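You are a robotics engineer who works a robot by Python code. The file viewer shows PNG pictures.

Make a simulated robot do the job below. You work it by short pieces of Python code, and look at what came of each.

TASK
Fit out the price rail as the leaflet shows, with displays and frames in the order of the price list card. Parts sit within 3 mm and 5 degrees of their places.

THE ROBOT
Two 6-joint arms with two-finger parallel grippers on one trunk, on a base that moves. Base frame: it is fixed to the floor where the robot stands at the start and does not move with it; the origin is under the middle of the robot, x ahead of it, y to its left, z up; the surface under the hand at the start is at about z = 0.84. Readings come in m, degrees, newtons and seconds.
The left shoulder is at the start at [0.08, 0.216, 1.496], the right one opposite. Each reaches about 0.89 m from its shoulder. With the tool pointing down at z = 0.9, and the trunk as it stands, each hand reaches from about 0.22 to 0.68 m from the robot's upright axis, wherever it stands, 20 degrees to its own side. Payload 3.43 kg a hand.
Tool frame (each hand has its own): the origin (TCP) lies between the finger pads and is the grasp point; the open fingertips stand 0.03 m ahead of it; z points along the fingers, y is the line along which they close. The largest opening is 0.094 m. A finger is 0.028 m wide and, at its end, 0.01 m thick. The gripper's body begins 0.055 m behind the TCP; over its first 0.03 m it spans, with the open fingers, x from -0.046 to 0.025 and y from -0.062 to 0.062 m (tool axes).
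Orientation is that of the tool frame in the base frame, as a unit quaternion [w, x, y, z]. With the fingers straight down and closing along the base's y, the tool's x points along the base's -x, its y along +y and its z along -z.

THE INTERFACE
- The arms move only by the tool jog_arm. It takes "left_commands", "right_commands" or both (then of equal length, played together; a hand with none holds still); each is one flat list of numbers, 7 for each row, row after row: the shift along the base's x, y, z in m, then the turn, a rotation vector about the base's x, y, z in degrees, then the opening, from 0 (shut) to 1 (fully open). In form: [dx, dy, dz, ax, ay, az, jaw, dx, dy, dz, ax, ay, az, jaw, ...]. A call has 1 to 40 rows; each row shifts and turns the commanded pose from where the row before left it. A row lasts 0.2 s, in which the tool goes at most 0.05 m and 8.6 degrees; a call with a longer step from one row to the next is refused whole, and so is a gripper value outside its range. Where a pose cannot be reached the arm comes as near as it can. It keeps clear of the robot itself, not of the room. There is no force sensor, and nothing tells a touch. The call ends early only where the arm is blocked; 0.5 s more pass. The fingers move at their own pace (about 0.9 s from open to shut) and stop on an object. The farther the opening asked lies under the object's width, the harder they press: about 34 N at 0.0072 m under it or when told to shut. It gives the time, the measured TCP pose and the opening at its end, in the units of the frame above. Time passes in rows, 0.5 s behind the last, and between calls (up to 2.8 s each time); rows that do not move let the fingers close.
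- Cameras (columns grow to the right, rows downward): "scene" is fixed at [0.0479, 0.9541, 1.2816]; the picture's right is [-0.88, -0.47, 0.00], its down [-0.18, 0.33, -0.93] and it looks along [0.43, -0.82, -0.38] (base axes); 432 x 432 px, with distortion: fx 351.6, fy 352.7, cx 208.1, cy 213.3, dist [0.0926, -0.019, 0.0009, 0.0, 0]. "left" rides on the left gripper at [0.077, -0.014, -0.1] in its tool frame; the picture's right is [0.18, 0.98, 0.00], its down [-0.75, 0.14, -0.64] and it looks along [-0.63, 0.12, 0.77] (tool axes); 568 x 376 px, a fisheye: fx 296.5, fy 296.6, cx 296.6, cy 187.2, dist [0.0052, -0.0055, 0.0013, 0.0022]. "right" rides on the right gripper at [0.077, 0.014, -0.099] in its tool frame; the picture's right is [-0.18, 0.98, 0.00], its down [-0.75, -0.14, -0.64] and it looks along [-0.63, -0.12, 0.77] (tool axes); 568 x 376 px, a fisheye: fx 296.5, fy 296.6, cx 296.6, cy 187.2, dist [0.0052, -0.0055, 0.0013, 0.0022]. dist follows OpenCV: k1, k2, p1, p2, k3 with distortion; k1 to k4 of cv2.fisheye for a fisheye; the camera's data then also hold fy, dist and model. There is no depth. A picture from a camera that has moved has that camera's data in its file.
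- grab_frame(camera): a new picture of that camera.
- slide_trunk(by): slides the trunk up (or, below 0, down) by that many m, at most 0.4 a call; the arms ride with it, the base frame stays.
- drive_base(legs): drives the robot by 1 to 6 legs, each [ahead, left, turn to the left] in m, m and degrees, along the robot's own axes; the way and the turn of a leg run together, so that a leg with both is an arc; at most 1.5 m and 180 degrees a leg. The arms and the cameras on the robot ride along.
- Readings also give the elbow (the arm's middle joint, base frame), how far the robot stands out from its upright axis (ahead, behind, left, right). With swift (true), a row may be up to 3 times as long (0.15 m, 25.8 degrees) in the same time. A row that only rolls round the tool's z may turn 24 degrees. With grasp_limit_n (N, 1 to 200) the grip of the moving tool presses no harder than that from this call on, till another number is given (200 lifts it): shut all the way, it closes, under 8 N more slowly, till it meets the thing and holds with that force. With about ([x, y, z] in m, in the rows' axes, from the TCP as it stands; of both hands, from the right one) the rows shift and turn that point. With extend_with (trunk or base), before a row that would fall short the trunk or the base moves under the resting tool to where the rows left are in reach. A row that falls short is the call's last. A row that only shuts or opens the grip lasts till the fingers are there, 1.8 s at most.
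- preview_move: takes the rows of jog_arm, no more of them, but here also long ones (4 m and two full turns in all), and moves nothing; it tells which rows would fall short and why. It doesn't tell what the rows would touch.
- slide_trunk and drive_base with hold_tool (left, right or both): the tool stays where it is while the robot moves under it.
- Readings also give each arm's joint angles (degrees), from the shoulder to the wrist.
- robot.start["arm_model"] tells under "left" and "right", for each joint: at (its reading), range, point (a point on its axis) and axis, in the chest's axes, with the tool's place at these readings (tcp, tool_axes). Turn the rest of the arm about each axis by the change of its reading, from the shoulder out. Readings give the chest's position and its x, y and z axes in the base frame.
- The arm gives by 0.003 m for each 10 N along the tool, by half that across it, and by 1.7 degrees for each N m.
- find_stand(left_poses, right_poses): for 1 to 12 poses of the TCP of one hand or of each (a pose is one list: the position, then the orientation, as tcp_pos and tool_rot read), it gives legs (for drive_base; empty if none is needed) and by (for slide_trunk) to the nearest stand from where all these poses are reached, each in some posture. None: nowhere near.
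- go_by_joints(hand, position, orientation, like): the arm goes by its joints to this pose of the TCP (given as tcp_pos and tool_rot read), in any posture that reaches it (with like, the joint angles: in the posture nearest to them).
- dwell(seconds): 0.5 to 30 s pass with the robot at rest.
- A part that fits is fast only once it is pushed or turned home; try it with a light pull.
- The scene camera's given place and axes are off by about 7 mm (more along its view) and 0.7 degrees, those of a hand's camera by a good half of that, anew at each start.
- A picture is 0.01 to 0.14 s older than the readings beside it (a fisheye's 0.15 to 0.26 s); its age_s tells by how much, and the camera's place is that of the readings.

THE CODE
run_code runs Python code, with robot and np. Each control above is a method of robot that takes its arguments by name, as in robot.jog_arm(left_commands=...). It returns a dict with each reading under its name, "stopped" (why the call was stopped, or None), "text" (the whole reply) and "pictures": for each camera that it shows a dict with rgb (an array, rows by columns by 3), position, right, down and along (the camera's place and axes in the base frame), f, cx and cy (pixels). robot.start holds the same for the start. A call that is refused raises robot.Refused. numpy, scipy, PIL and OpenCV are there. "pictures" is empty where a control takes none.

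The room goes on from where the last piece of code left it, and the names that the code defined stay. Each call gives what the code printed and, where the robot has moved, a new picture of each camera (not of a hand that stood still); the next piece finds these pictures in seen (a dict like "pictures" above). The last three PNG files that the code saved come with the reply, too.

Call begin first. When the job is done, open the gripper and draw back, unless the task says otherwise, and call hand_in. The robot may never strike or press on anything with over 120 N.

Request:
begin()

```text
The code runs in /workdir/runs/start0.
t: 0.0
left_tcp_pos: [0.5322, 0.352, 1.0618]
left_tool_rot: [0.0, 0.0, 1.0, 0.0]
left_width: 0.0939
left_joint angles: [16.8, 21.4, 0.0, 92.4, 0.0, -113.9, -16.8]
left_elbow: [0.238, 0.2642, 1.172]
right_tcp_pos: [0.5504, -0.1748, 1.0612]
right_tool_rot: [0.001, 0.0, 1.0, 0.0]
right_width: 0.094
right_joint angles: [-4.9, 21.5, 0.0, 92.3, 0.0, -113.8, 4.9]
right_elbow: [0.2485, -0.2004, 1.1724]
trunk travel left (down, up): [-0.827, 0.013]
robot x, y, heading: [0.0035, -0.0001, -0.1]
stands out: [0.597, 0.332, 0.414, 0.304]
chest position: [-0.0, 0.0003, 1.4952]
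chest axes: [[1.0, 0.0, -0.0003], [0.0, 1.0, 0.0], [0.0003, 0.0, 1.0]]
at 0 s; pictures: scene, right, left
```

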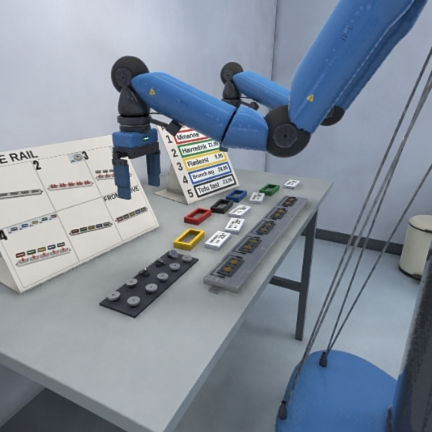

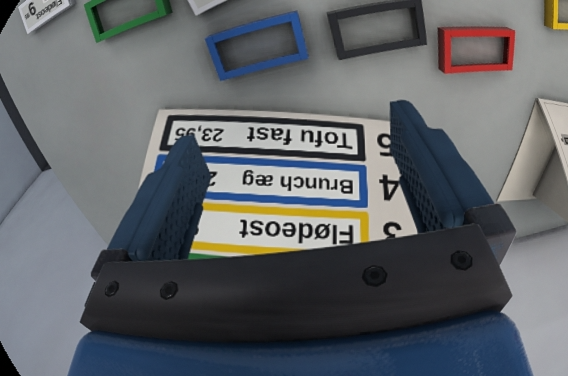

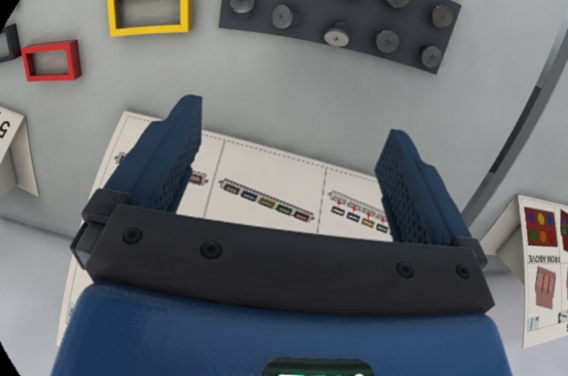

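```python
import cv2, json, os
from PIL import Image
print(robot.start.keys())
for k,v in robot.start.items():
    if k not in ('pictures','text'): print(k, v)
for c,p in robot.start['pictures'].items():
    print(c,{k:v for k,v in p.items() if k!='rgb'})
def save(name, img, s=2):
    im=cv2.resize(img,None,fx=s,fy=s,interpolation=cv2.INTER_CUBIC)
    Image.fromarray(im).save(name)
save('scene.png',robot.start['pictures']['scene']['rgb'],3)
```

```text
dict_keys(['stopped', 'text', 't', 'left_tcp_pos', 'left_tool_rot', 'left_width', 'left_joint angles', 'left_elbow', 'right_tcp_pos', 'right_tool_rot', 'right_width', 'right_joint angles', 'right_elbow', 'trunk travel left (down, up)', 'robot x, y, heading', 'stands out', 'chest position', 'chest axes', 'pictures', 'arm_model'])
stopped None
t 0.0
left_tcp_pos [0.5322, 0.352, 1.0618]
left_tool_rot [0.0, 0.0, 1.0, 0.0]
left_width 0.0939
left_joint angles [16.8, 21.4, 0.0, 92.4, 0.0, -113.9, -16.8]
left_elbow [0.238, 0.2642, 1.172]
right_tcp_pos [0.5504, -0.1748, 1.0612]
right_tool_rot [0.001, 0.0, 1.0, 0.0]
right_width 0.094
right_joint angles [-4.9, 21.5, 0.0, 92.3, 0.0, -113.8, 4.9]
right_elbow [0.2485, -0.2004, 1.1724]
trunk travel left (down, up) [-0.827, 0.013]
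robot x, y, heading [0.0035, -0.0001, -0.1]
stands out [0.597, 0.332, 0.414, 0.304]
chest position [-0.0, 0.0003, 1.4952]
chest axes [[1.0, 0.0, -0.0003], [0.0, 1.0, 0.0], [0.0003, 0.0, 1.0]]
arm_model {'left': {'at': [16.76, 21.42, 0.0, 92.44, 0.0, -113.87, -16.76], 'range': [[-107.0, 107.0], [-66.0, 124.0], [0.0, 0.0], [2.0, 147.0], [-164.0, 164.0], [-115.0, 115.0], [-172.0, 172.0]], 'point': [[0.0796, 0.2156, 0.1021], [0.0796, 0.2156, 0.0002], [0.1177, 0.227, -0.101], [0.2394, 0.2637, -0.3236], [0.3428, 0.2948, -0.3163], [0.5318, 0.3518, -0.2289], [0.5318, 0.3518, -0.2989]], 'axis': [[-0.0003, 0.0, 1.0], [0.2884, -0.9575, 0.0], [0.0, 0.0, 0.0], [0.2884, -0.9575, 0.0], [-0.8755, -0.2638, -0.4048], [0.2884, -0.9575, 0.0], [-0.0002, -0.0001, 1.0]], 'slides': [False, False, False, False, False, False, False], 'tcp': [0.5319, 0.3518, -0.4339], 'tool_axes': [[-1.0, 0.0, -0.0002], [0.0, 1.0, 0.0001], [0.0002, 0.0001, -1.0]]}, 'right': {'at': [-4.94, 21.5, 0.0, 92.32, 0.0, -113.83, 4.94], 'range': [[-107.0, 107.0], [-66.0, 124.0], [0.0, 0.0], [2.0, 147.0], [-164.0, 164.0], [-115.0, 115.0], [-172.0, 172.0]], 'point': [[0.0796, -0.2157, 0.1021], [0.0796, -0.2157, 0.0002], [0.1194, -0.2122, -0.1009], [0.2464, -0.2013, -0.3234], [0.3539, -0.192, -0.3162], [0.5506, -0.1749, -0.2289], [0.5507, -0.1749, -0.2989]], 'axis': [[0.0003, 0.0, -1.0], [0.0862, -0.9963, 0.0], [0.0, 0.0, 0.0], [0.0862, -0.9963, 0.0], [0.9113, 0.0788, 0.4042], [0.0862, -0.9963, 0.0], [0.0002, 0.0, -1.0]], 'slides': [False, False, False, False, False, False, False], 'tcp': [0.5507, -0.1749, -0.4339], 'tool_axes': [[-1.0, 0.0, -0.0002], [0.0, 1.0, 0.0], [0.0002, 0.0, -1.0]]}}
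scene {'position': array([0.0479, 0.9541, 1.2816]), 'right': array([-0.883 , -0.4693,  0.    ]), 'down': array([-0.1769,  0.3329, -0.9262]), 'along': array([ 0.4347, -0.8179, -0.377 ]), 'f': 351.6, 'cx': 208.1, 'cy': 213.3, 'fy': 352.7, 'dist': array([ 0.0926, -0.019 ,  0.0009,  0.    ,  0.    ]), 'model': 'radial', 'age_s': 0.11}
right {'position': array([ 0.4746, -0.1599,  1.1594]), 'right': array([ 1.843e-01,  9.829e-01, -4.000e-04]), 'down': array([ 0.7536, -0.141 ,  0.6421]), 'along': array([ 0.631 , -0.1186, -0.7667]), 'f': 296.5, 'cx': 296.6, 'cy': 187.2, 'fy': 296.6, 'dist': array([ 0.0052, -0.0055,  0.0013,  0.0022]), 'model': 'fisheye', 'age_s': 0.208}
left {'position': array([0.4549, 0.3371, 1.1613]), 'right': array([-1.846e-01,  9.828e-01,  6.000e-04]), 'down': array([0.7541, 0.1413, 0.6415]), 'along': array([ 0.6303,  0.1189, -0.7672]), 'f': 296.5, 'cx': 296.6, 'cy': 187.2, 'fy': 296.6, 'dist': array([ 0.0052, -0.0055,  0.0013,  0.0022]), 'model': 'fisheye', 'age_s': 0.165}
at 0 s; pictures: scene.png
```

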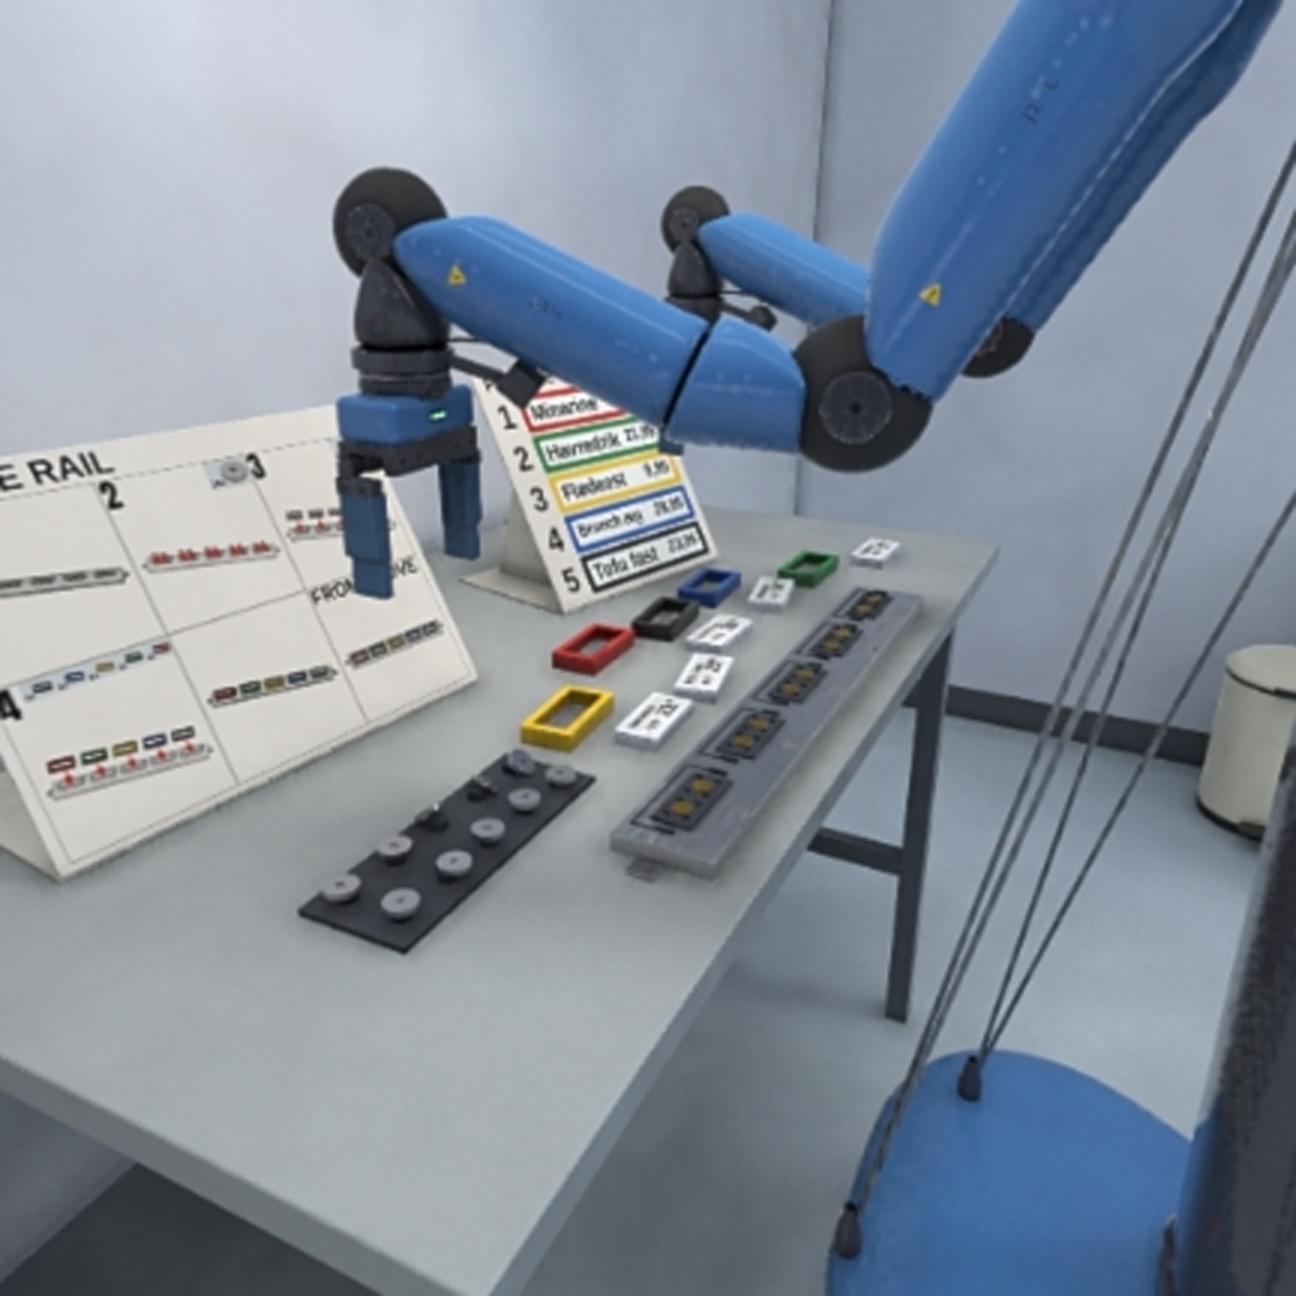

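```python
from scipy.spatial.transform import Rotation as Rot
def camR(p): return np.stack([p['right'],p['down'],p['along']],1)
def proj(p,X):
    X=np.atleast_2d(np.asarray(X,float)); c=(X-p['position'])@camR(p)
    d=p['dist']
    if p['model']=='fisheye':
        r=np.hypot(c[:,0],c[:,1]); th=np.arctan2(r,c[:,2])
        td=th*(1+d[0]*th**2+d[1]*th**4+d[2]*th**6+d[3]*th**8)
        s=td/np.maximum(r,1e-12)
        return np.stack([p['cx']+p['f']*c[:,0]*s,p['cy']+p['fy']*c[:,1]*s],1)
    x=c[:,0]/c[:,2]; y=c[:,1]/c[:,2]; r2=x*x+y*y
    k=1+d[0]*r2+d[1]*r2**2+d[4]*r2**3
    xd=x*k+2*d[2]*x*y+d[3]*(r2+2*x*x); yd=y*k+d[2]*(r2+2*y*y)+2*d[3]*x*y
    return np.stack([p['cx']+p['f']*xd,p['cy']+p['fy']*yd],1)
def ray(p,uv):
    uv=np.atleast_2d(np.asarray(uv,float)); d=p['dist']
    x=(uv[:,0]-p['cx'])/p['f']; y=(uv[:,1]-p['cy'])/p['fy']
    if p['model']=='fisheye':
        td=np.hypot(x,y); th=td.copy()
        for i in range(20): th=td/(1+d[0]*th**2+d[1]*th**4+d[2]*th**6+d[3]*th**8)
        s=np.sin(th)/np.maximum(td,1e-12); c=np.stack([x*s,y*s,np.cos(th)],1)
    else:
        K=np.array([[p['f'],0,p['cx']],[0,p['fy'],p['cy']],[0,0,1]])
        u=cv2.undistortPoints(uv.reshape(-1,1,2),K,np.array(d)).reshape(-1,2)
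        c=np.c_[u,np.ones(len(u))]; c/=np.linalg.norm(c,axis=1)[:,None]
    return c@camR(p).T
def onz(p,uv,z):
    r=ray(p,uv); t=(z-p['position'][2])/r[:,2]
    return p['position']+r*t[:,None]
def tri(obs):
    A=np.zeros((3,3)); b=np.zeros(3)
    for p,uv in obs:
        r=ray(p,uv)[0]; M=np.eye(3)-np.outer(r,r); A+=M; b+=M@p['position']
    X=np.linalg.solve(A,b)
    return X,[np.round(proj(p,X)[0]-uv,1) for p,uv in obs]
np.set_printoptions(precision=4,suppress=True,linewidth=150)
S0=robot.start['pictures']['scene']
for n,uv in dict(leafBL=(62,880),leafBR=(476,682),cardBL=(562,613),cardBR=(718,560),matA=(300,912),matB=(406,950),matC=(596,778),railA=(612,845),railB=(715,872),railC=(921,598),yel=(568,722),red=(593,652),blk=(665,620),blu=(710,590),grn=(808,570),d1=(653,722),d2=(704,678),d3=(720,635),d4=(771,595),d5=(875,553),tabl1=(998,548),tabl2=(490,1290)).items():
    print(n,onz(S0,np.array(uv)/3-1/3,0.84)[0])
```

```text
leafBL [0.6982 0.5729 0.84  ]
leafBR [0.6389 0.164  0.84  ]
cardBL [ 0.6645 -0.046   0.84  ]
cardBR [ 0.5824 -0.3213  0.84  ]
matA [0.524  0.5267 0.84  ]
matB [0.4352 0.5255 0.84  ]
matC [0.4357 0.2769 0.84  ]
railA [0.3756 0.3589 0.84  ]
railB [0.2935 0.3543 0.84  ]
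railC [ 0.3028 -0.2966  0.84  ]
yel [0.5104 0.198  0.84  ]
red [0.5731 0.0405 0.84  ]
blk [ 0.5464 -0.0826  0.84  ]
blu [ 0.5425 -0.2035  0.84  ]
grn [ 0.46   -0.3369  0.84  ]
d1 [0.4403 0.1608 0.84  ]
d2 [0.439  0.0468 0.84  ]
d3 [ 0.4713 -0.0695  0.84  ]
d4 [ 0.4682 -0.2218  0.84  ]
d5 [ 0.4028 -0.451   0.84  ]
tabl1 [ 0.2588 -0.5513  0.84  ]
tabl2 [0.2572 0.6864 0.84  ]
at 0 s; pictures: none, as the robot has not moved
```

```python
ST=dict(robot.start)
def upd(r):
    for k,v in r.items():
        if k!='pictures': ST[k]=v
    if r.get('stopped'): print('STOPPED:',r['stopped'])
    return r
def pos(h): return np.array(ST[h+'_tcp_pos'],float)
def rot(h):
    q=ST[h+'_tool_rot']; return Rot.from_quat([q[1],q[2],q[3],q[0]])
def wid(h): return ST[h+'_width']
R0=Rot.from_quat([0,1,0,0])
def ori(yaw=0,tilt=0,roll=0):
    # tilt>0: fingers point forward
    return Rot.from_euler('z',yaw,degrees=True)*Rot.from_euler('y',-tilt,degrees=True)*Rot.from_euler('x',roll,degrees=True)*R0
JAW={'left':1.0,'right':1.0}
def rows_to(h,P,R=None,jaw=None,step=0.04,astep=7.5,n=None):
    d=np.asarray(P,float)-pos(h)
    rv=np.zeros(3) if R is None else (R*rot(h).inv()).as_rotvec(degrees=True)
    m=max(1,int(np.ceil(np.linalg.norm(d)/step)),int(np.ceil(np.linalg.norm(rv)/astep)))
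    if n: m=n
    j=JAW[h] if jaw is None else jaw
    return [list(d/m)+list(rv/m)+[j] for i in range(m)]
def flat(rows): return [float(x) for r in rows for x in r]
def mv(h,P,R=None,jaw=None,step=0.04,astep=7.5,**kw):
    rows=rows_to(h,P,R,jaw,step,astep)
    if jaw is not None: JAW[h]=jaw
    for i in range(0,len(rows),40):
        r=upd(robot.jog_arm(**{h+'_commands':flat(rows[i:i+40])},**kw))
        if r.get('stopped'): break
    return r
def mv2(PL,RL,PR,RR,step=0.04):
    n=max(len(rows_to('left',PL,RL,step=step)),len(rows_to('right',PR,RR,step=step)))
    return upd(robot.jog_arm(left_commands=flat(rows_to('left',PL,RL,n=n)),right_commands=flat(rows_to('right',PR,RR,n=n))))
def grab(c):
    r=robot.grab_frame(camera=c); return r['pictures'][c]
def show(p,name,s=2,crop=None,flip=True):
    im=p['rgb']
    if crop: im=im[crop[1]:crop[3],crop[0]:crop[2]]
    if flip and p['model']=='fisheye': im=im[::-1,::-1]
    save(name,np.ascontiguousarray(im),s)
r=mv2([0.55,0.37,1.08],ori(-8,32),[0.49,-0.17,1.10],ori(-15,32))
print(r['text'])
pl=grab('left'); pr=grab('right')
show(pl,'l.png',2.5); show(pr,'r.png',2.5)
```

```text
t: 1.5
left_tcp_pos: [0.55, 0.369, 1.0806]
left_tool_rot: [0.275, 0.066, 0.959, -0.019]
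left_width: 0.0939
left_joint angles: [24.9, 10.2, 0.0, 106.3, 16.6, -89.0, -29.0]
left_elbow: [0.1709, 0.2584, 1.1467]
right_tcp_pos: [0.489, -0.1704, 1.0997]
right_tool_rot: [0.273, 0.126, 0.953, -0.034]
right_width: 0.094
right_joint angles: [-13.5, -1.5, 0.0, 124.5, -14.5, -94.2, 23.7]
right_elbow: [0.1036, -0.2094, 1.1324]
left joints allow a turn about the tool's z of: [140.0, -200.0]
right joints allow a turn about the tool's z of: [140.0, -190.0]
trunk travel left (down, up): [-0.827, 0.013]
robot x, y, heading: [0.0034, -0.0001, -0.1]
stands out: [0.585, 0.332, 0.438, 0.304]
chest position: [-0.0015, 0.0005, 1.496]
chest axes: [[1.0, 0.0, 0.001], [0.0, 1.0, -0.0001], [-0.001, 0.0001, 1.0]]
at 2 s; pictures: scene, right, left, l.png, r.png
```

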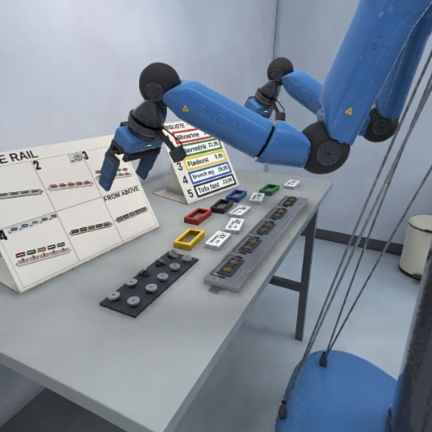

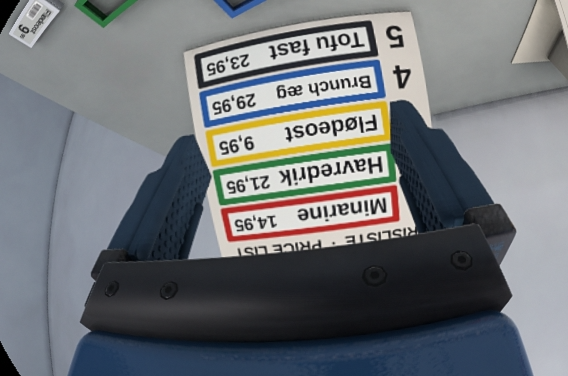

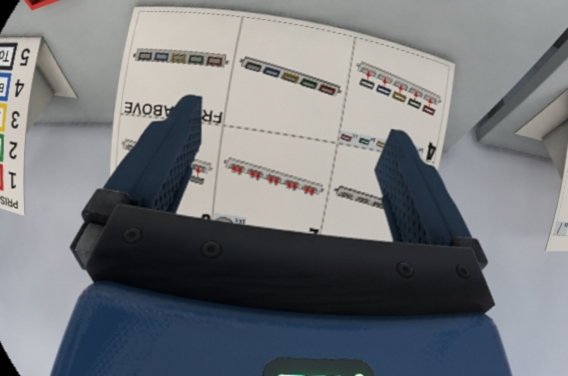

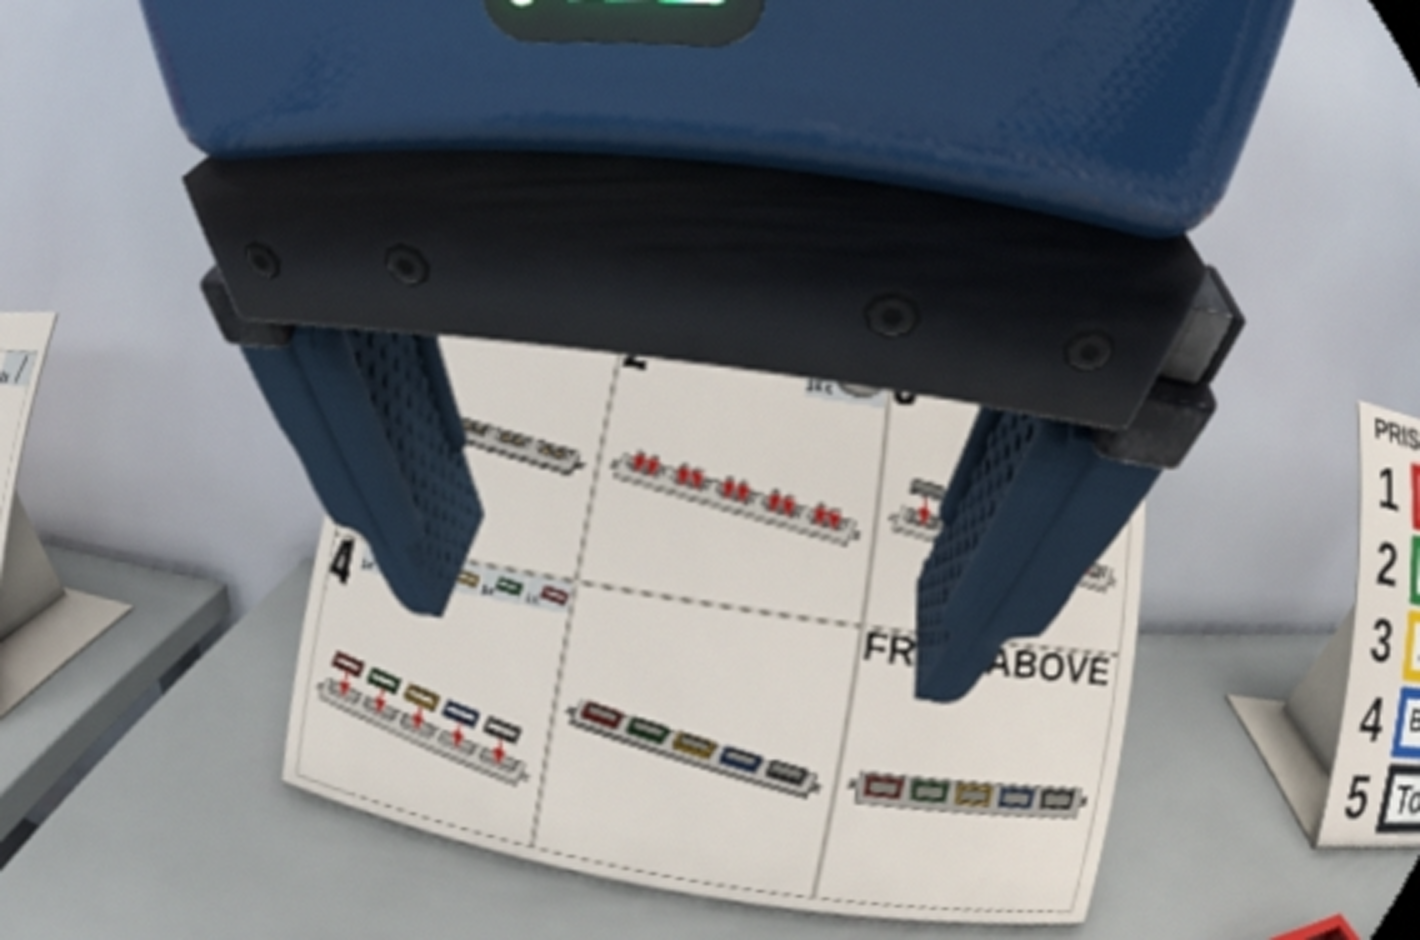

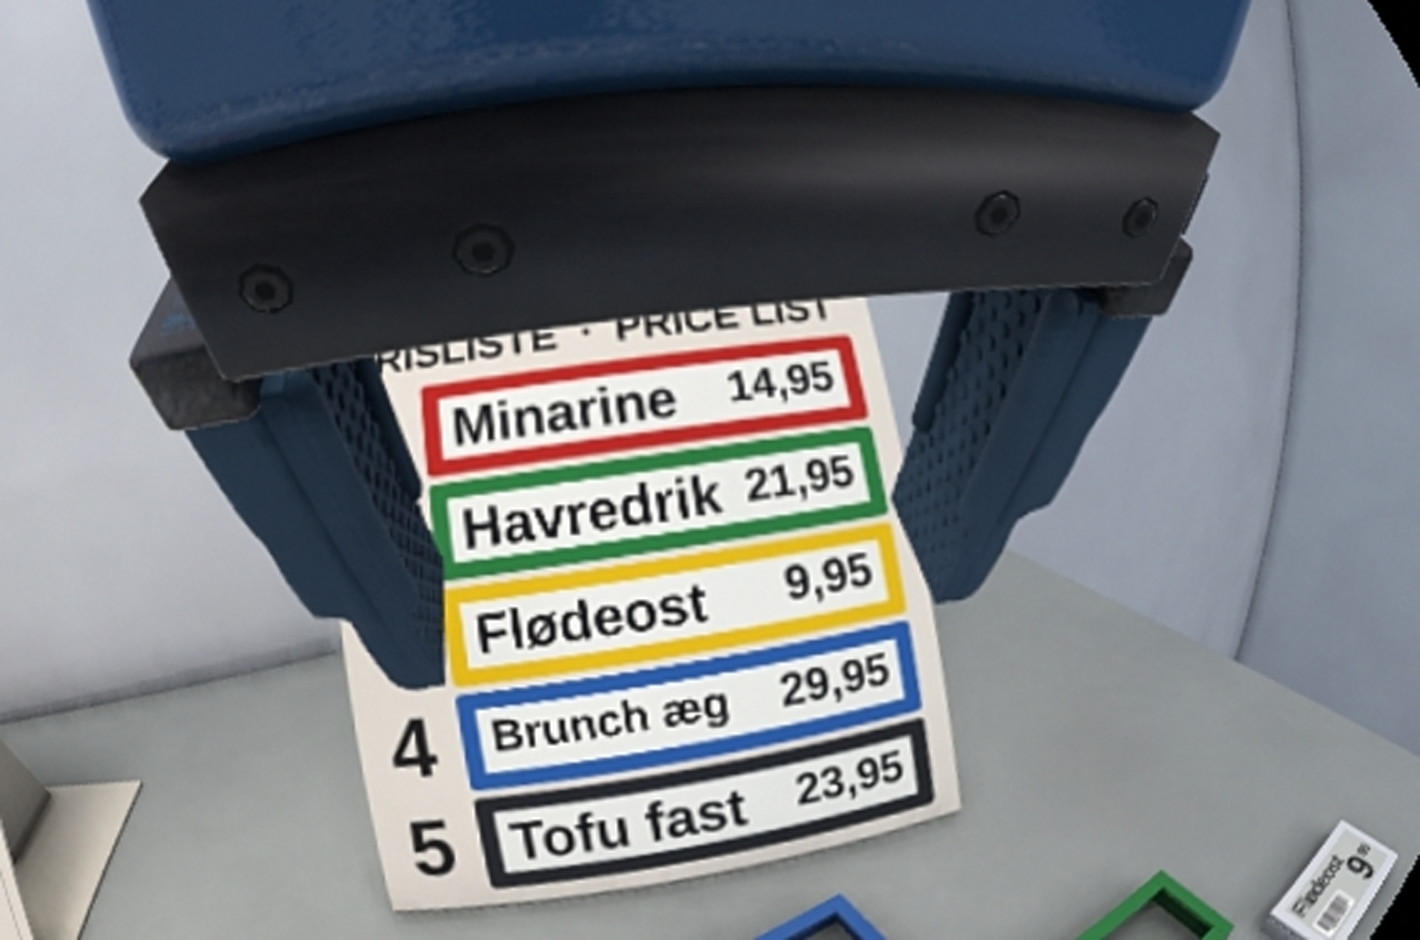

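```python
def unf(x,y,s=2.5): return np.array([567-((x+.5)/s-.5),375-((y+.5)/s-.5)])
def uns(x,y,s=3): return np.array([(x+.5)/s-.5,(y+.5)/s-.5])
print(onz(pl,[unf(283,778),unf(1085,921)],0.84))
for a,b in [((62,880),(283,778)),((476,682),(1085,921)),((172,635),(578,583)),((238,785),(531,846)),((367,722),(814,897)),((308,590),(862,624))]:
    print(tri([(S0,uns(*a)),(pl,unf(*b))]))
print(tri([(S0,uns(562,613)),(pr,unf(394,910))]))
print(tri([(S0,uns(718,560)),(pr,unf(960,809))]))
```

```text
[[0.6933 0.5618 0.84  ]
 [0.6322 0.1421 0.84  ]]
(array([0.7031, 0.5682, 0.8334]), [array([1.1, 0.8]), array([0.2, 2. ])])
(array([0.6525, 0.1317, 0.823 ]), [array([2.8, 0.3]), array([4.1, 4.1])])
(array([0.7551, 0.41  , 0.954 ]), [array([0.6, 0.9]), array([-0.1,  2. ])])
(array([0.6874, 0.4224, 0.8379]), [array([1.5, 1.1]), array([0.7, 3.4])])
(array([0.6698, 0.2832, 0.8374]), [array([2.1, 1. ]), array([1.9, 4.6])])
(array([0.7446, 0.2684, 0.9506]), [array([0.6, 0.8]), array([0.1, 2.1])])
(array([ 0.6689, -0.0553,  0.8348]), [array([0.3, 0.4]), array([0.5, 1.2])])
(array([ 0.598 , -0.3674,  0.8226]), [array([0.8, 0.5]), array([1.7, 1.9])])
at 2 s; pictures: none, as the robot has not moved
```

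```python
LO=np.array([0.6933,0.5618,0.84]); LU=np.array([0.6322,0.1421,0.84])-LO; LW=np.linalg.norm(LU); LU/=LW
hn=np.array([-LU[1],LU[0],0]); a=np.radians(32)
LV=hn*np.sin(a)+np.array([0,0,np.cos(a)]); LN=np.cross(LU,LV); print(LU,LV,LN,LW)
CAMT={'left':np.array([0.077,-0.014,-0.1]),'right':np.array([0.077,0.014,-0.099])}
def rect(p,O,U,V,w,h,ppm):
    xs=(np.arange(int(w*ppm))+.5)/ppm; ys=h-(np.arange(int(h*ppm))+.5)/ppm
    X,Y=np.meshgrid(xs,ys); P=O+X[...,None]*U+Y[...,None]*V
    uv=proj(p,P.reshape(-1,3)).reshape(X.shape+(2,)).astype(np.float32)
    return cv2.remap(p['rgb'],uv[...,0],uv[...,1],cv2.INTER_CUBIC)
def leafpose(u,v,D=0.2,tilt=42):
    R=ori(-8,tilt); C=LO+u*LU+v*LV
    dirn=R.apply([-0.42,0,0.9]); dirn/=np.linalg.norm(dirn)
    cam=C-dirn*D
    P=cam-R.apply([0.077,0,-0.1])
    tip=P+R.apply([-0.014,0,0.03]); 
    return P,R,(tip-LO)@LN
LP={}
for name,u,v in [('1',0.075,0.205),('2',0.212,0.205),('3',0.35,0.205)]:
    P,R,cl=leafpose(u,v); print(P,cl)
    r=mv('left',P,R); print(pos('left'))
    LP[name]=grab('left')
    Image.fromarray(rect(LP[name],LO+(u-0.1)*LU+(v-0.09)*LV,LU,LV,0.2,0.18,5000)).save('p%s.png'%name)
```

```text
[-0.1441 -0.9896  0.    ] [ 0.5244 -0.0763  0.848 ] [-0.8392  0.1222  0.5299] 0.4241241563504724
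[0.7306 0.4803 1.0692] 0.04748110968608493
[0.7292 0.4796 1.0679]
[0.7109 0.3447 1.0692] 0.047481109686084905
[0.7114 0.3471 1.0688]
[0.691  0.2081 1.0692] 0.04748110968608488
[0.6925 0.206  1.0692]
at 6 s; pictures: scene, left, p1.png, p2.png, p3.png
```

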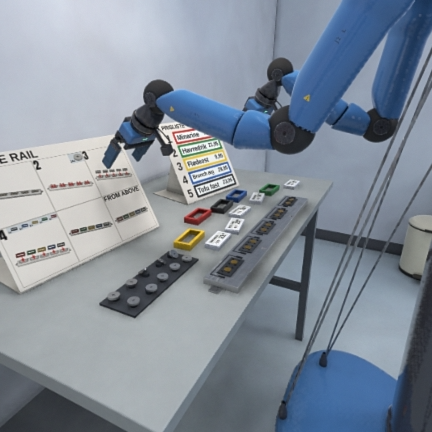

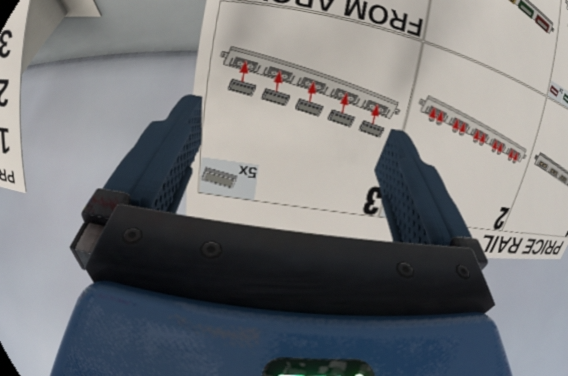

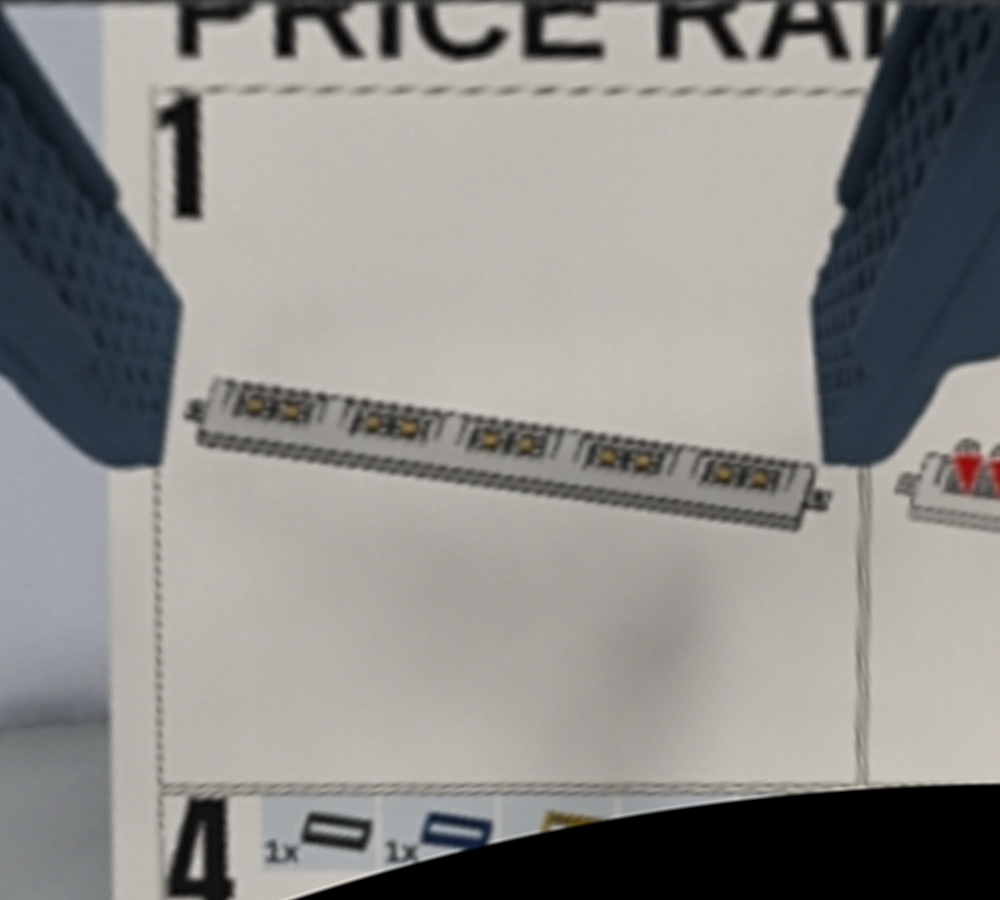

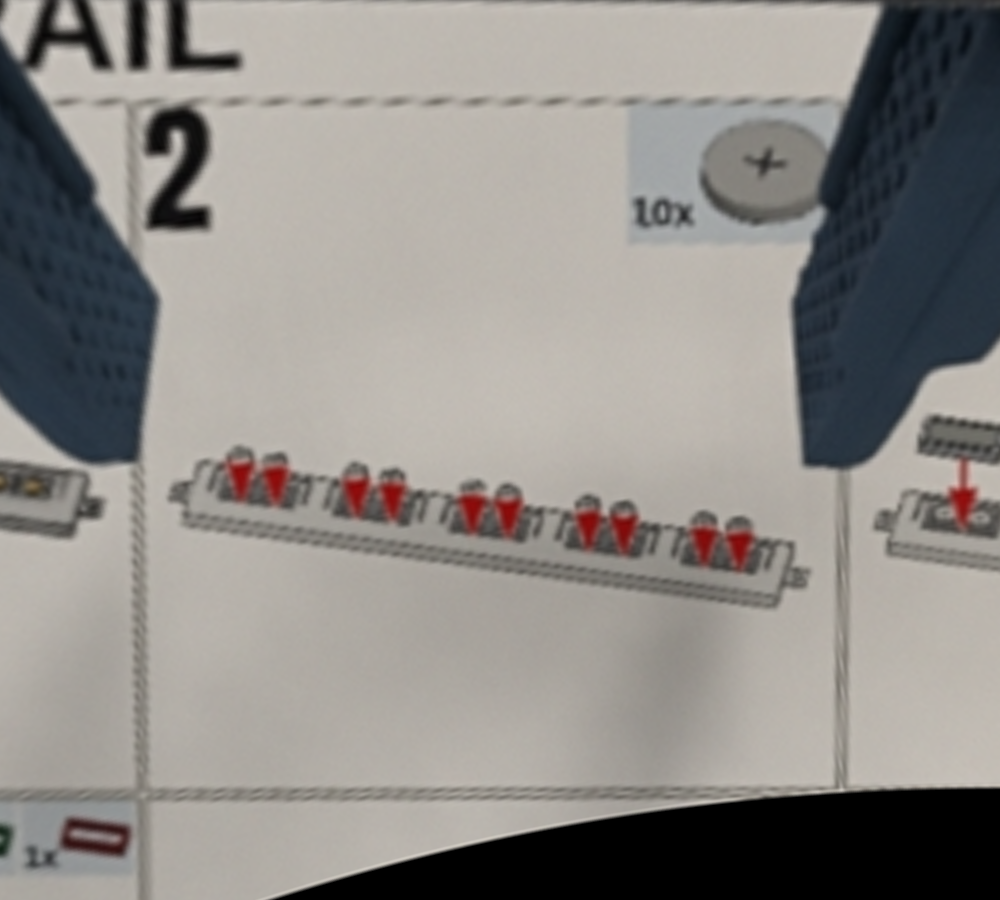

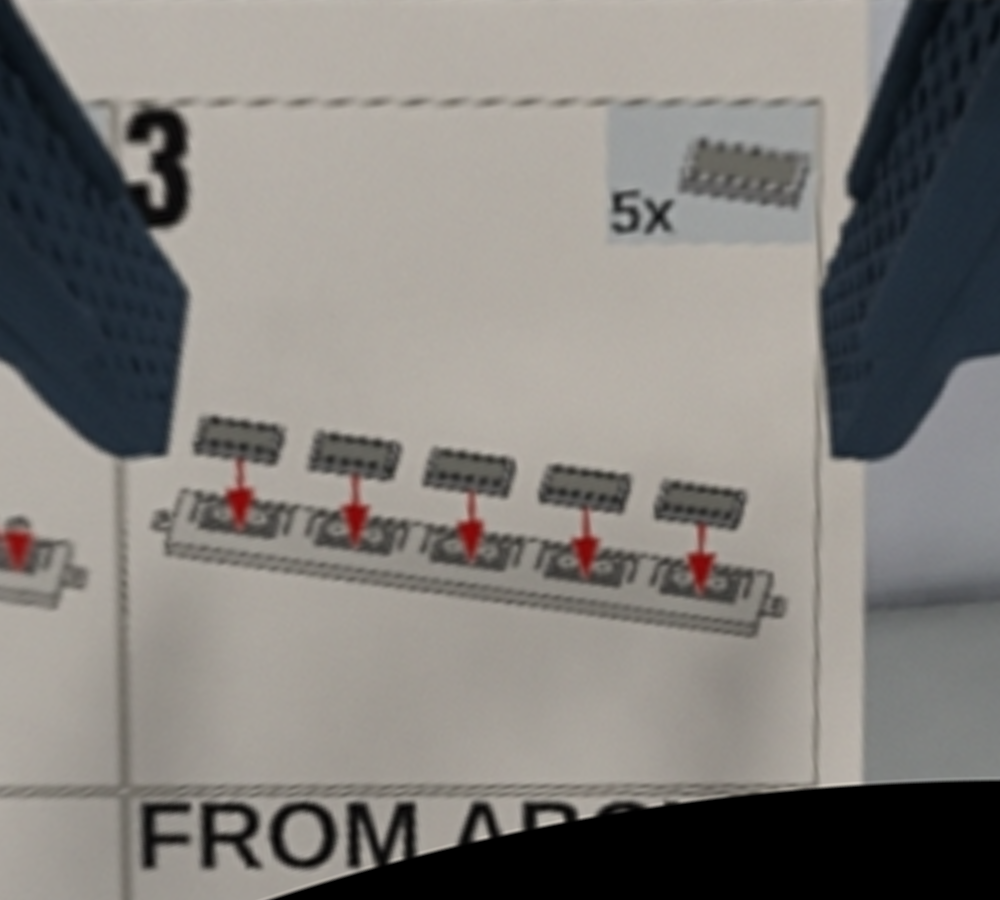

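```python
for name,u,v in [('6',0.35,0.075),('5',0.212,0.075),('4',0.075,0.085)]:
    P,R,cl=leafpose(u,v,D=0.19,tilt=36); print(P,cl)
    r=mv('left',P,R); print(pos('left'))
    LP[name]=grab('left')
    Image.fromarray(rect(LP[name],LO+(u-0.1)*LU+(v-0.09)*LV,LU,LV,0.2,0.18,6000)).save('p%s.png'%name)
```

```text
[0.6375 0.216  0.96  ] 0.03511340312625997
[0.6373 0.2188 0.9609]
[0.6574 0.3526 0.96  ] 0.03511340312626001
[0.6567 0.3504 0.9575]
[0.6824 0.4874 0.9685] 0.035113403126260115
[0.683  0.4861 0.9697]
at 10 s; pictures: scene, left, p6.png, p5.png, p4.png
```

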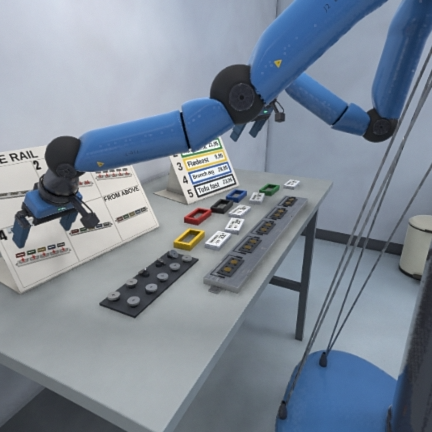

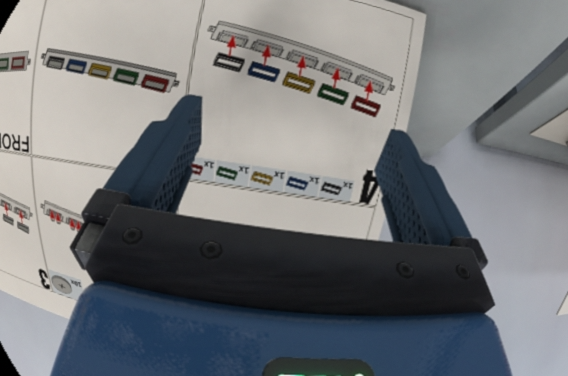

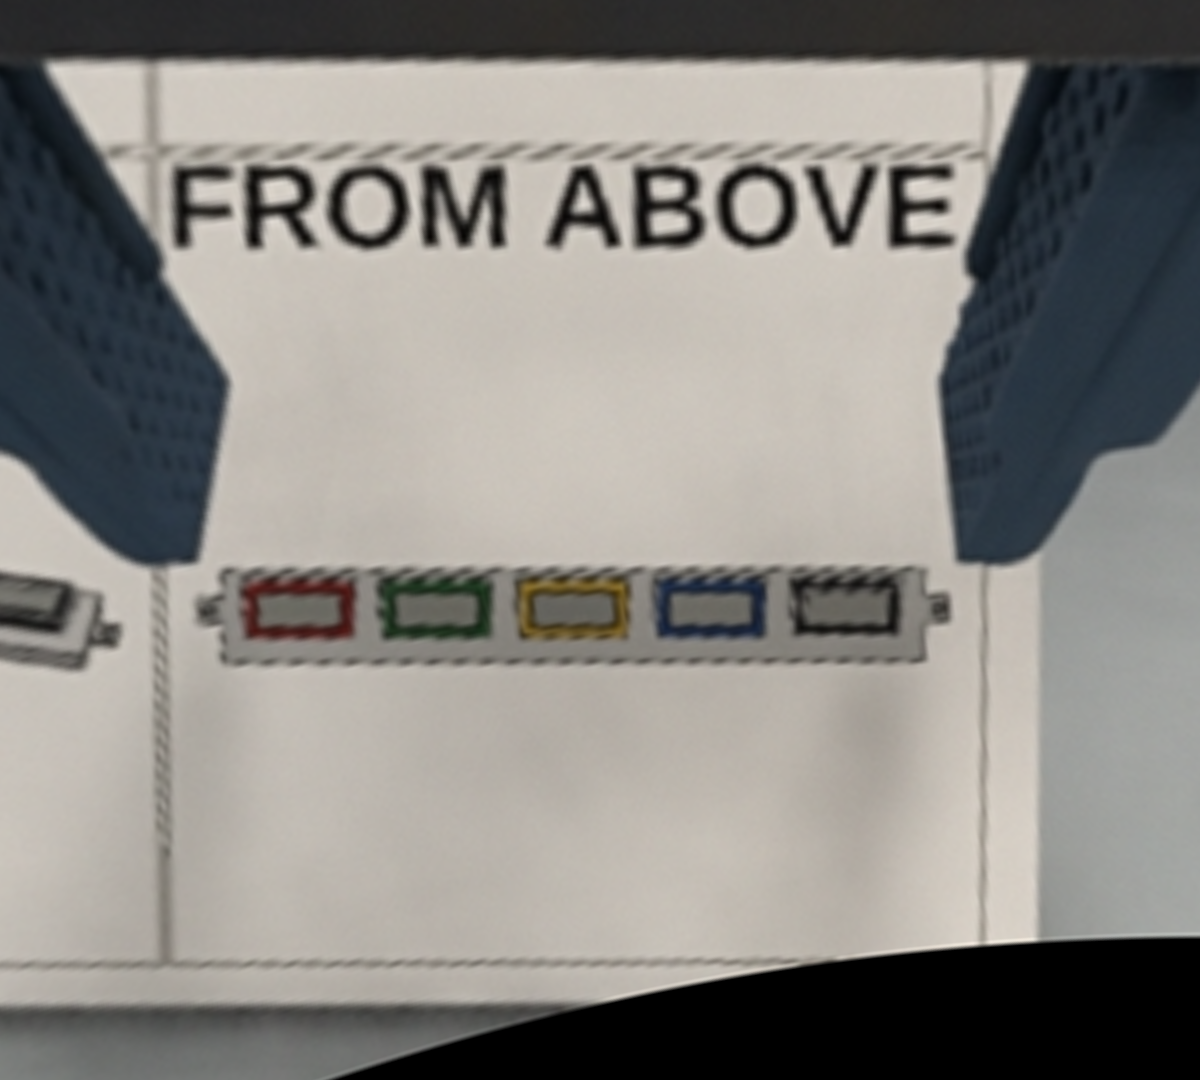

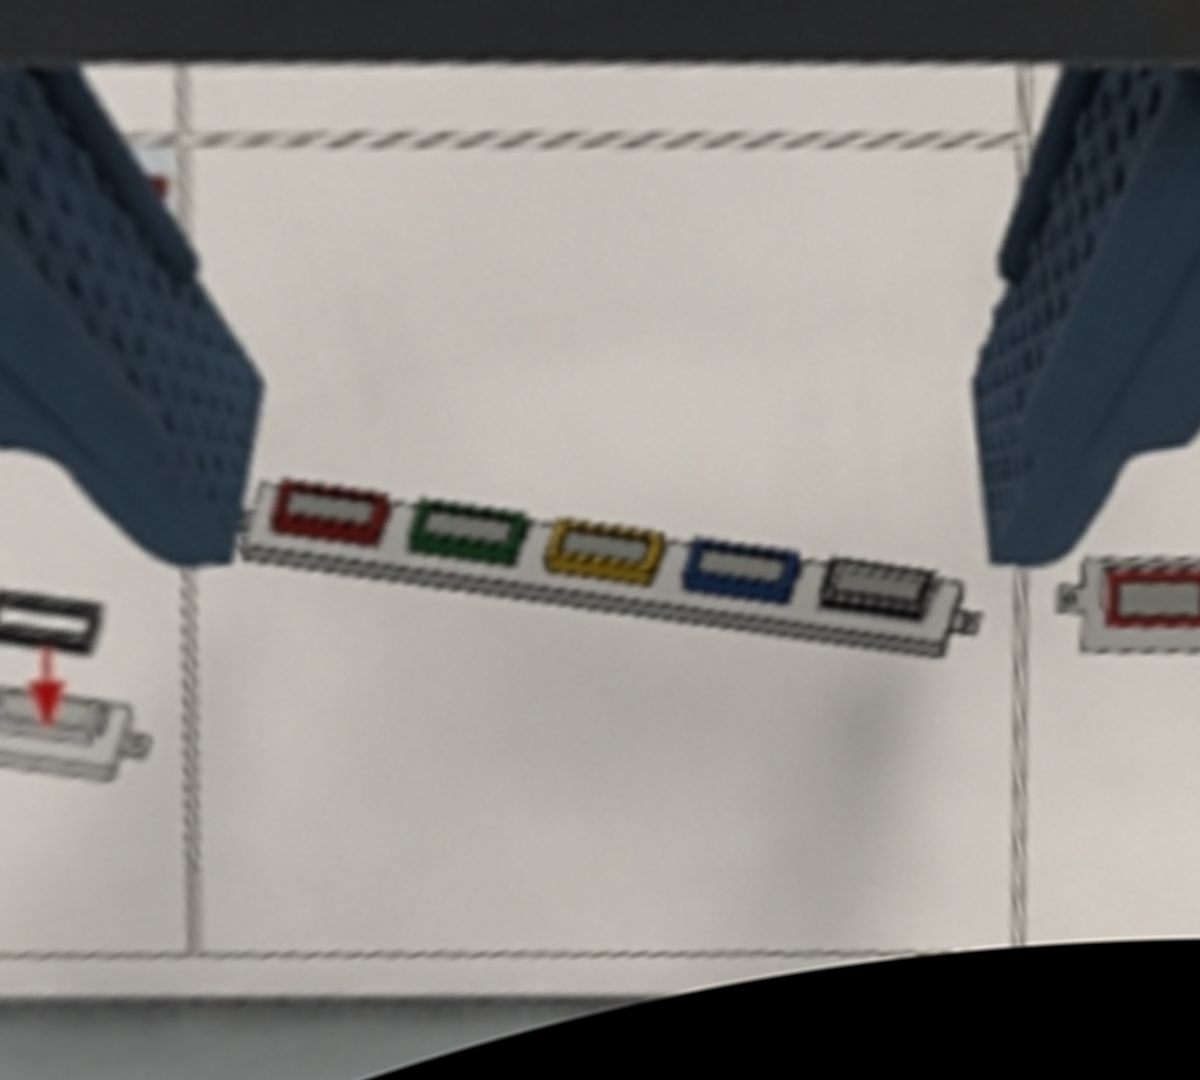

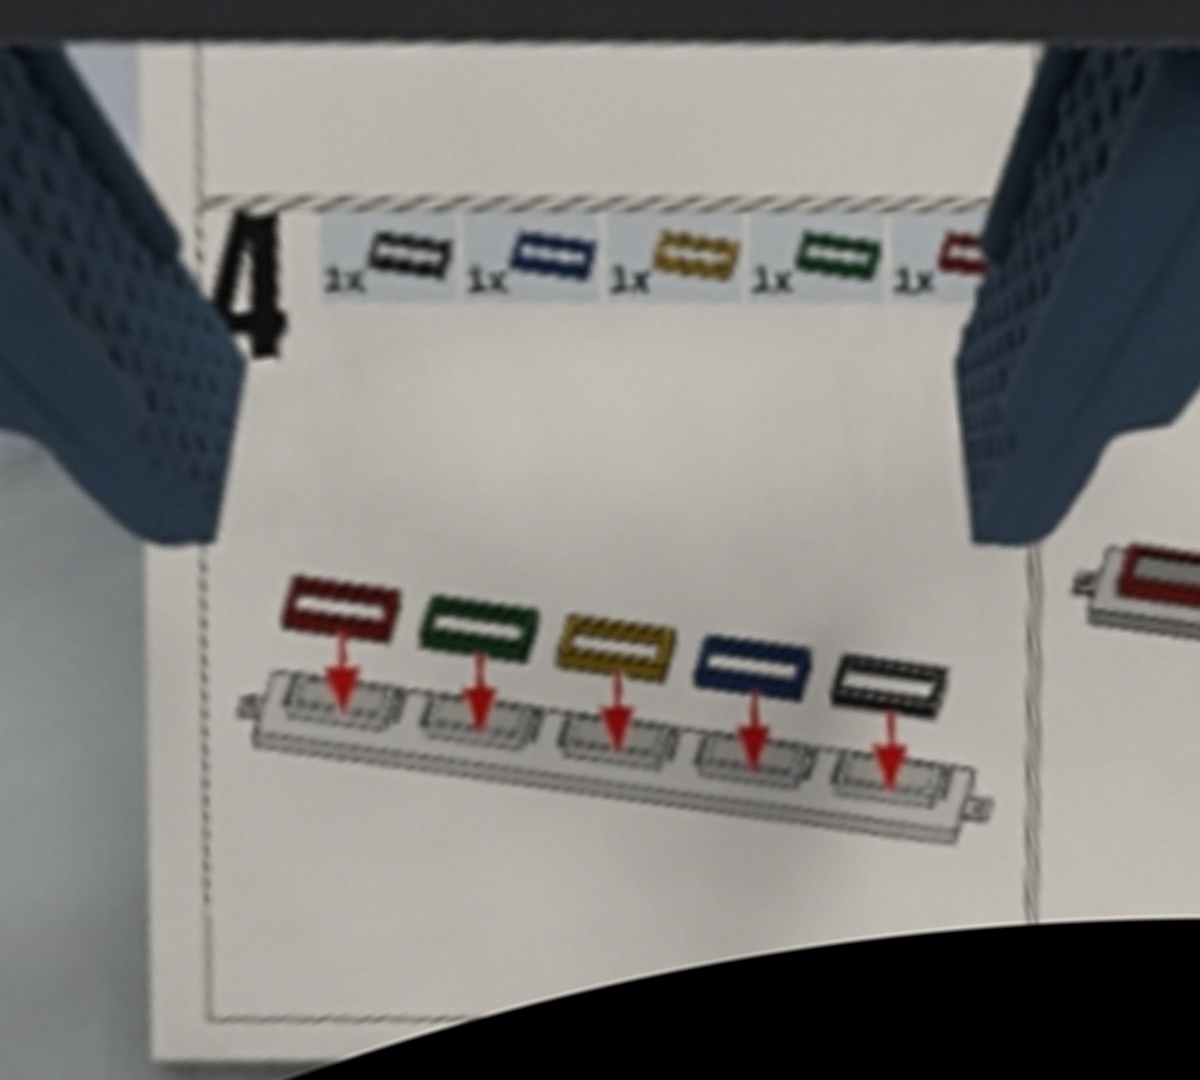

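```python
def ortho(p,xc,yc,z,w=0.3,h=0.2,ppm=4000,grid=0.02):
    # picture: up = +x, right = -y
    O=np.array([xc-h/2,yc+w/2,z]); im=rect(p,O,np.array([0,-1.,0]),np.array([1.,0,0]),w,h,ppm).copy()
    if grid:
        for x in np.arange(np.ceil((xc-h/2)/grid)*grid,xc+h/2,grid):
            v=int(round((xc+h/2-x)*ppm-.5)); cv2.line(im,(0,v),(12,v),(255,0,0),1); cv2.putText(im,'%.3f'%x,(14,v+4),0,0.4,(255,0,0),1)
        for y in np.arange(np.ceil((yc-w/2)/grid)*grid,yc+w/2,grid):
            u=int(round((yc+w/2-y)*ppm-.5)); cv2.line(im,(u,0),(u,12),(255,0,0),1); cv2.putText(im,'%.3f'%y,(u-20,24),0,0.4,(255,0,0),1)
    return im
def sv(name,im): Image.fromarray(im).save(name)
mv('left',[0.58,0.44,1.0],ori(0,10))
mv2([0.50,0.40,0.97],ori(0,-12),[0.42,-0.12,1.0],ori(0,-12))
upd(robot.dwell(seconds=1))
print(ST['text'])
pl=grab('left'); pr=grab('right')
show(pl,'l.png',2.5); show(pr,'r.png',2.5)
sv('o.png',ortho(pl,0.48,0.40,0.85,0.3,0.16))
```

```text
t: 14.2
left_tcp_pos: [0.5115, 0.404, 0.9723]
left_tool_rot: [-0.079, 0.0, 0.997, -0.001]
left_width: 0.0939
left_joint angles: [22.3, 24.0, 0.0, 72.1, -3.4, -104.4, -22.9]
left_elbow: [0.2449, 0.2823, 1.1807]
right_tcp_pos: [0.435, -0.1277, 1.0192]
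right_tool_rot: [-0.023, 0.026, 0.999, -0.01]
right_width: 0.094
right_joint angles: [-14.1, 5.0, 0.0, 107.3, -0.3, -115.2, 16.8]
right_elbow: [0.1482, -0.1985, 1.1398]
trunk travel left (down, up): [-0.827, 0.013]
robot x, y, heading: [0.0035, -0.0001, -0.1]
stands out: [0.599, 0.332, 0.467, 0.304]
chest position: [0.0005, -0.0004, 1.4959]
chest axes: [[1.0, 0.0, -0.0002], [0.0, 1.0, 0.0], [0.0002, 0.0, 1.0]]
at 14 s; pictures: scene, right, left, l.png, r.png, o.png
```

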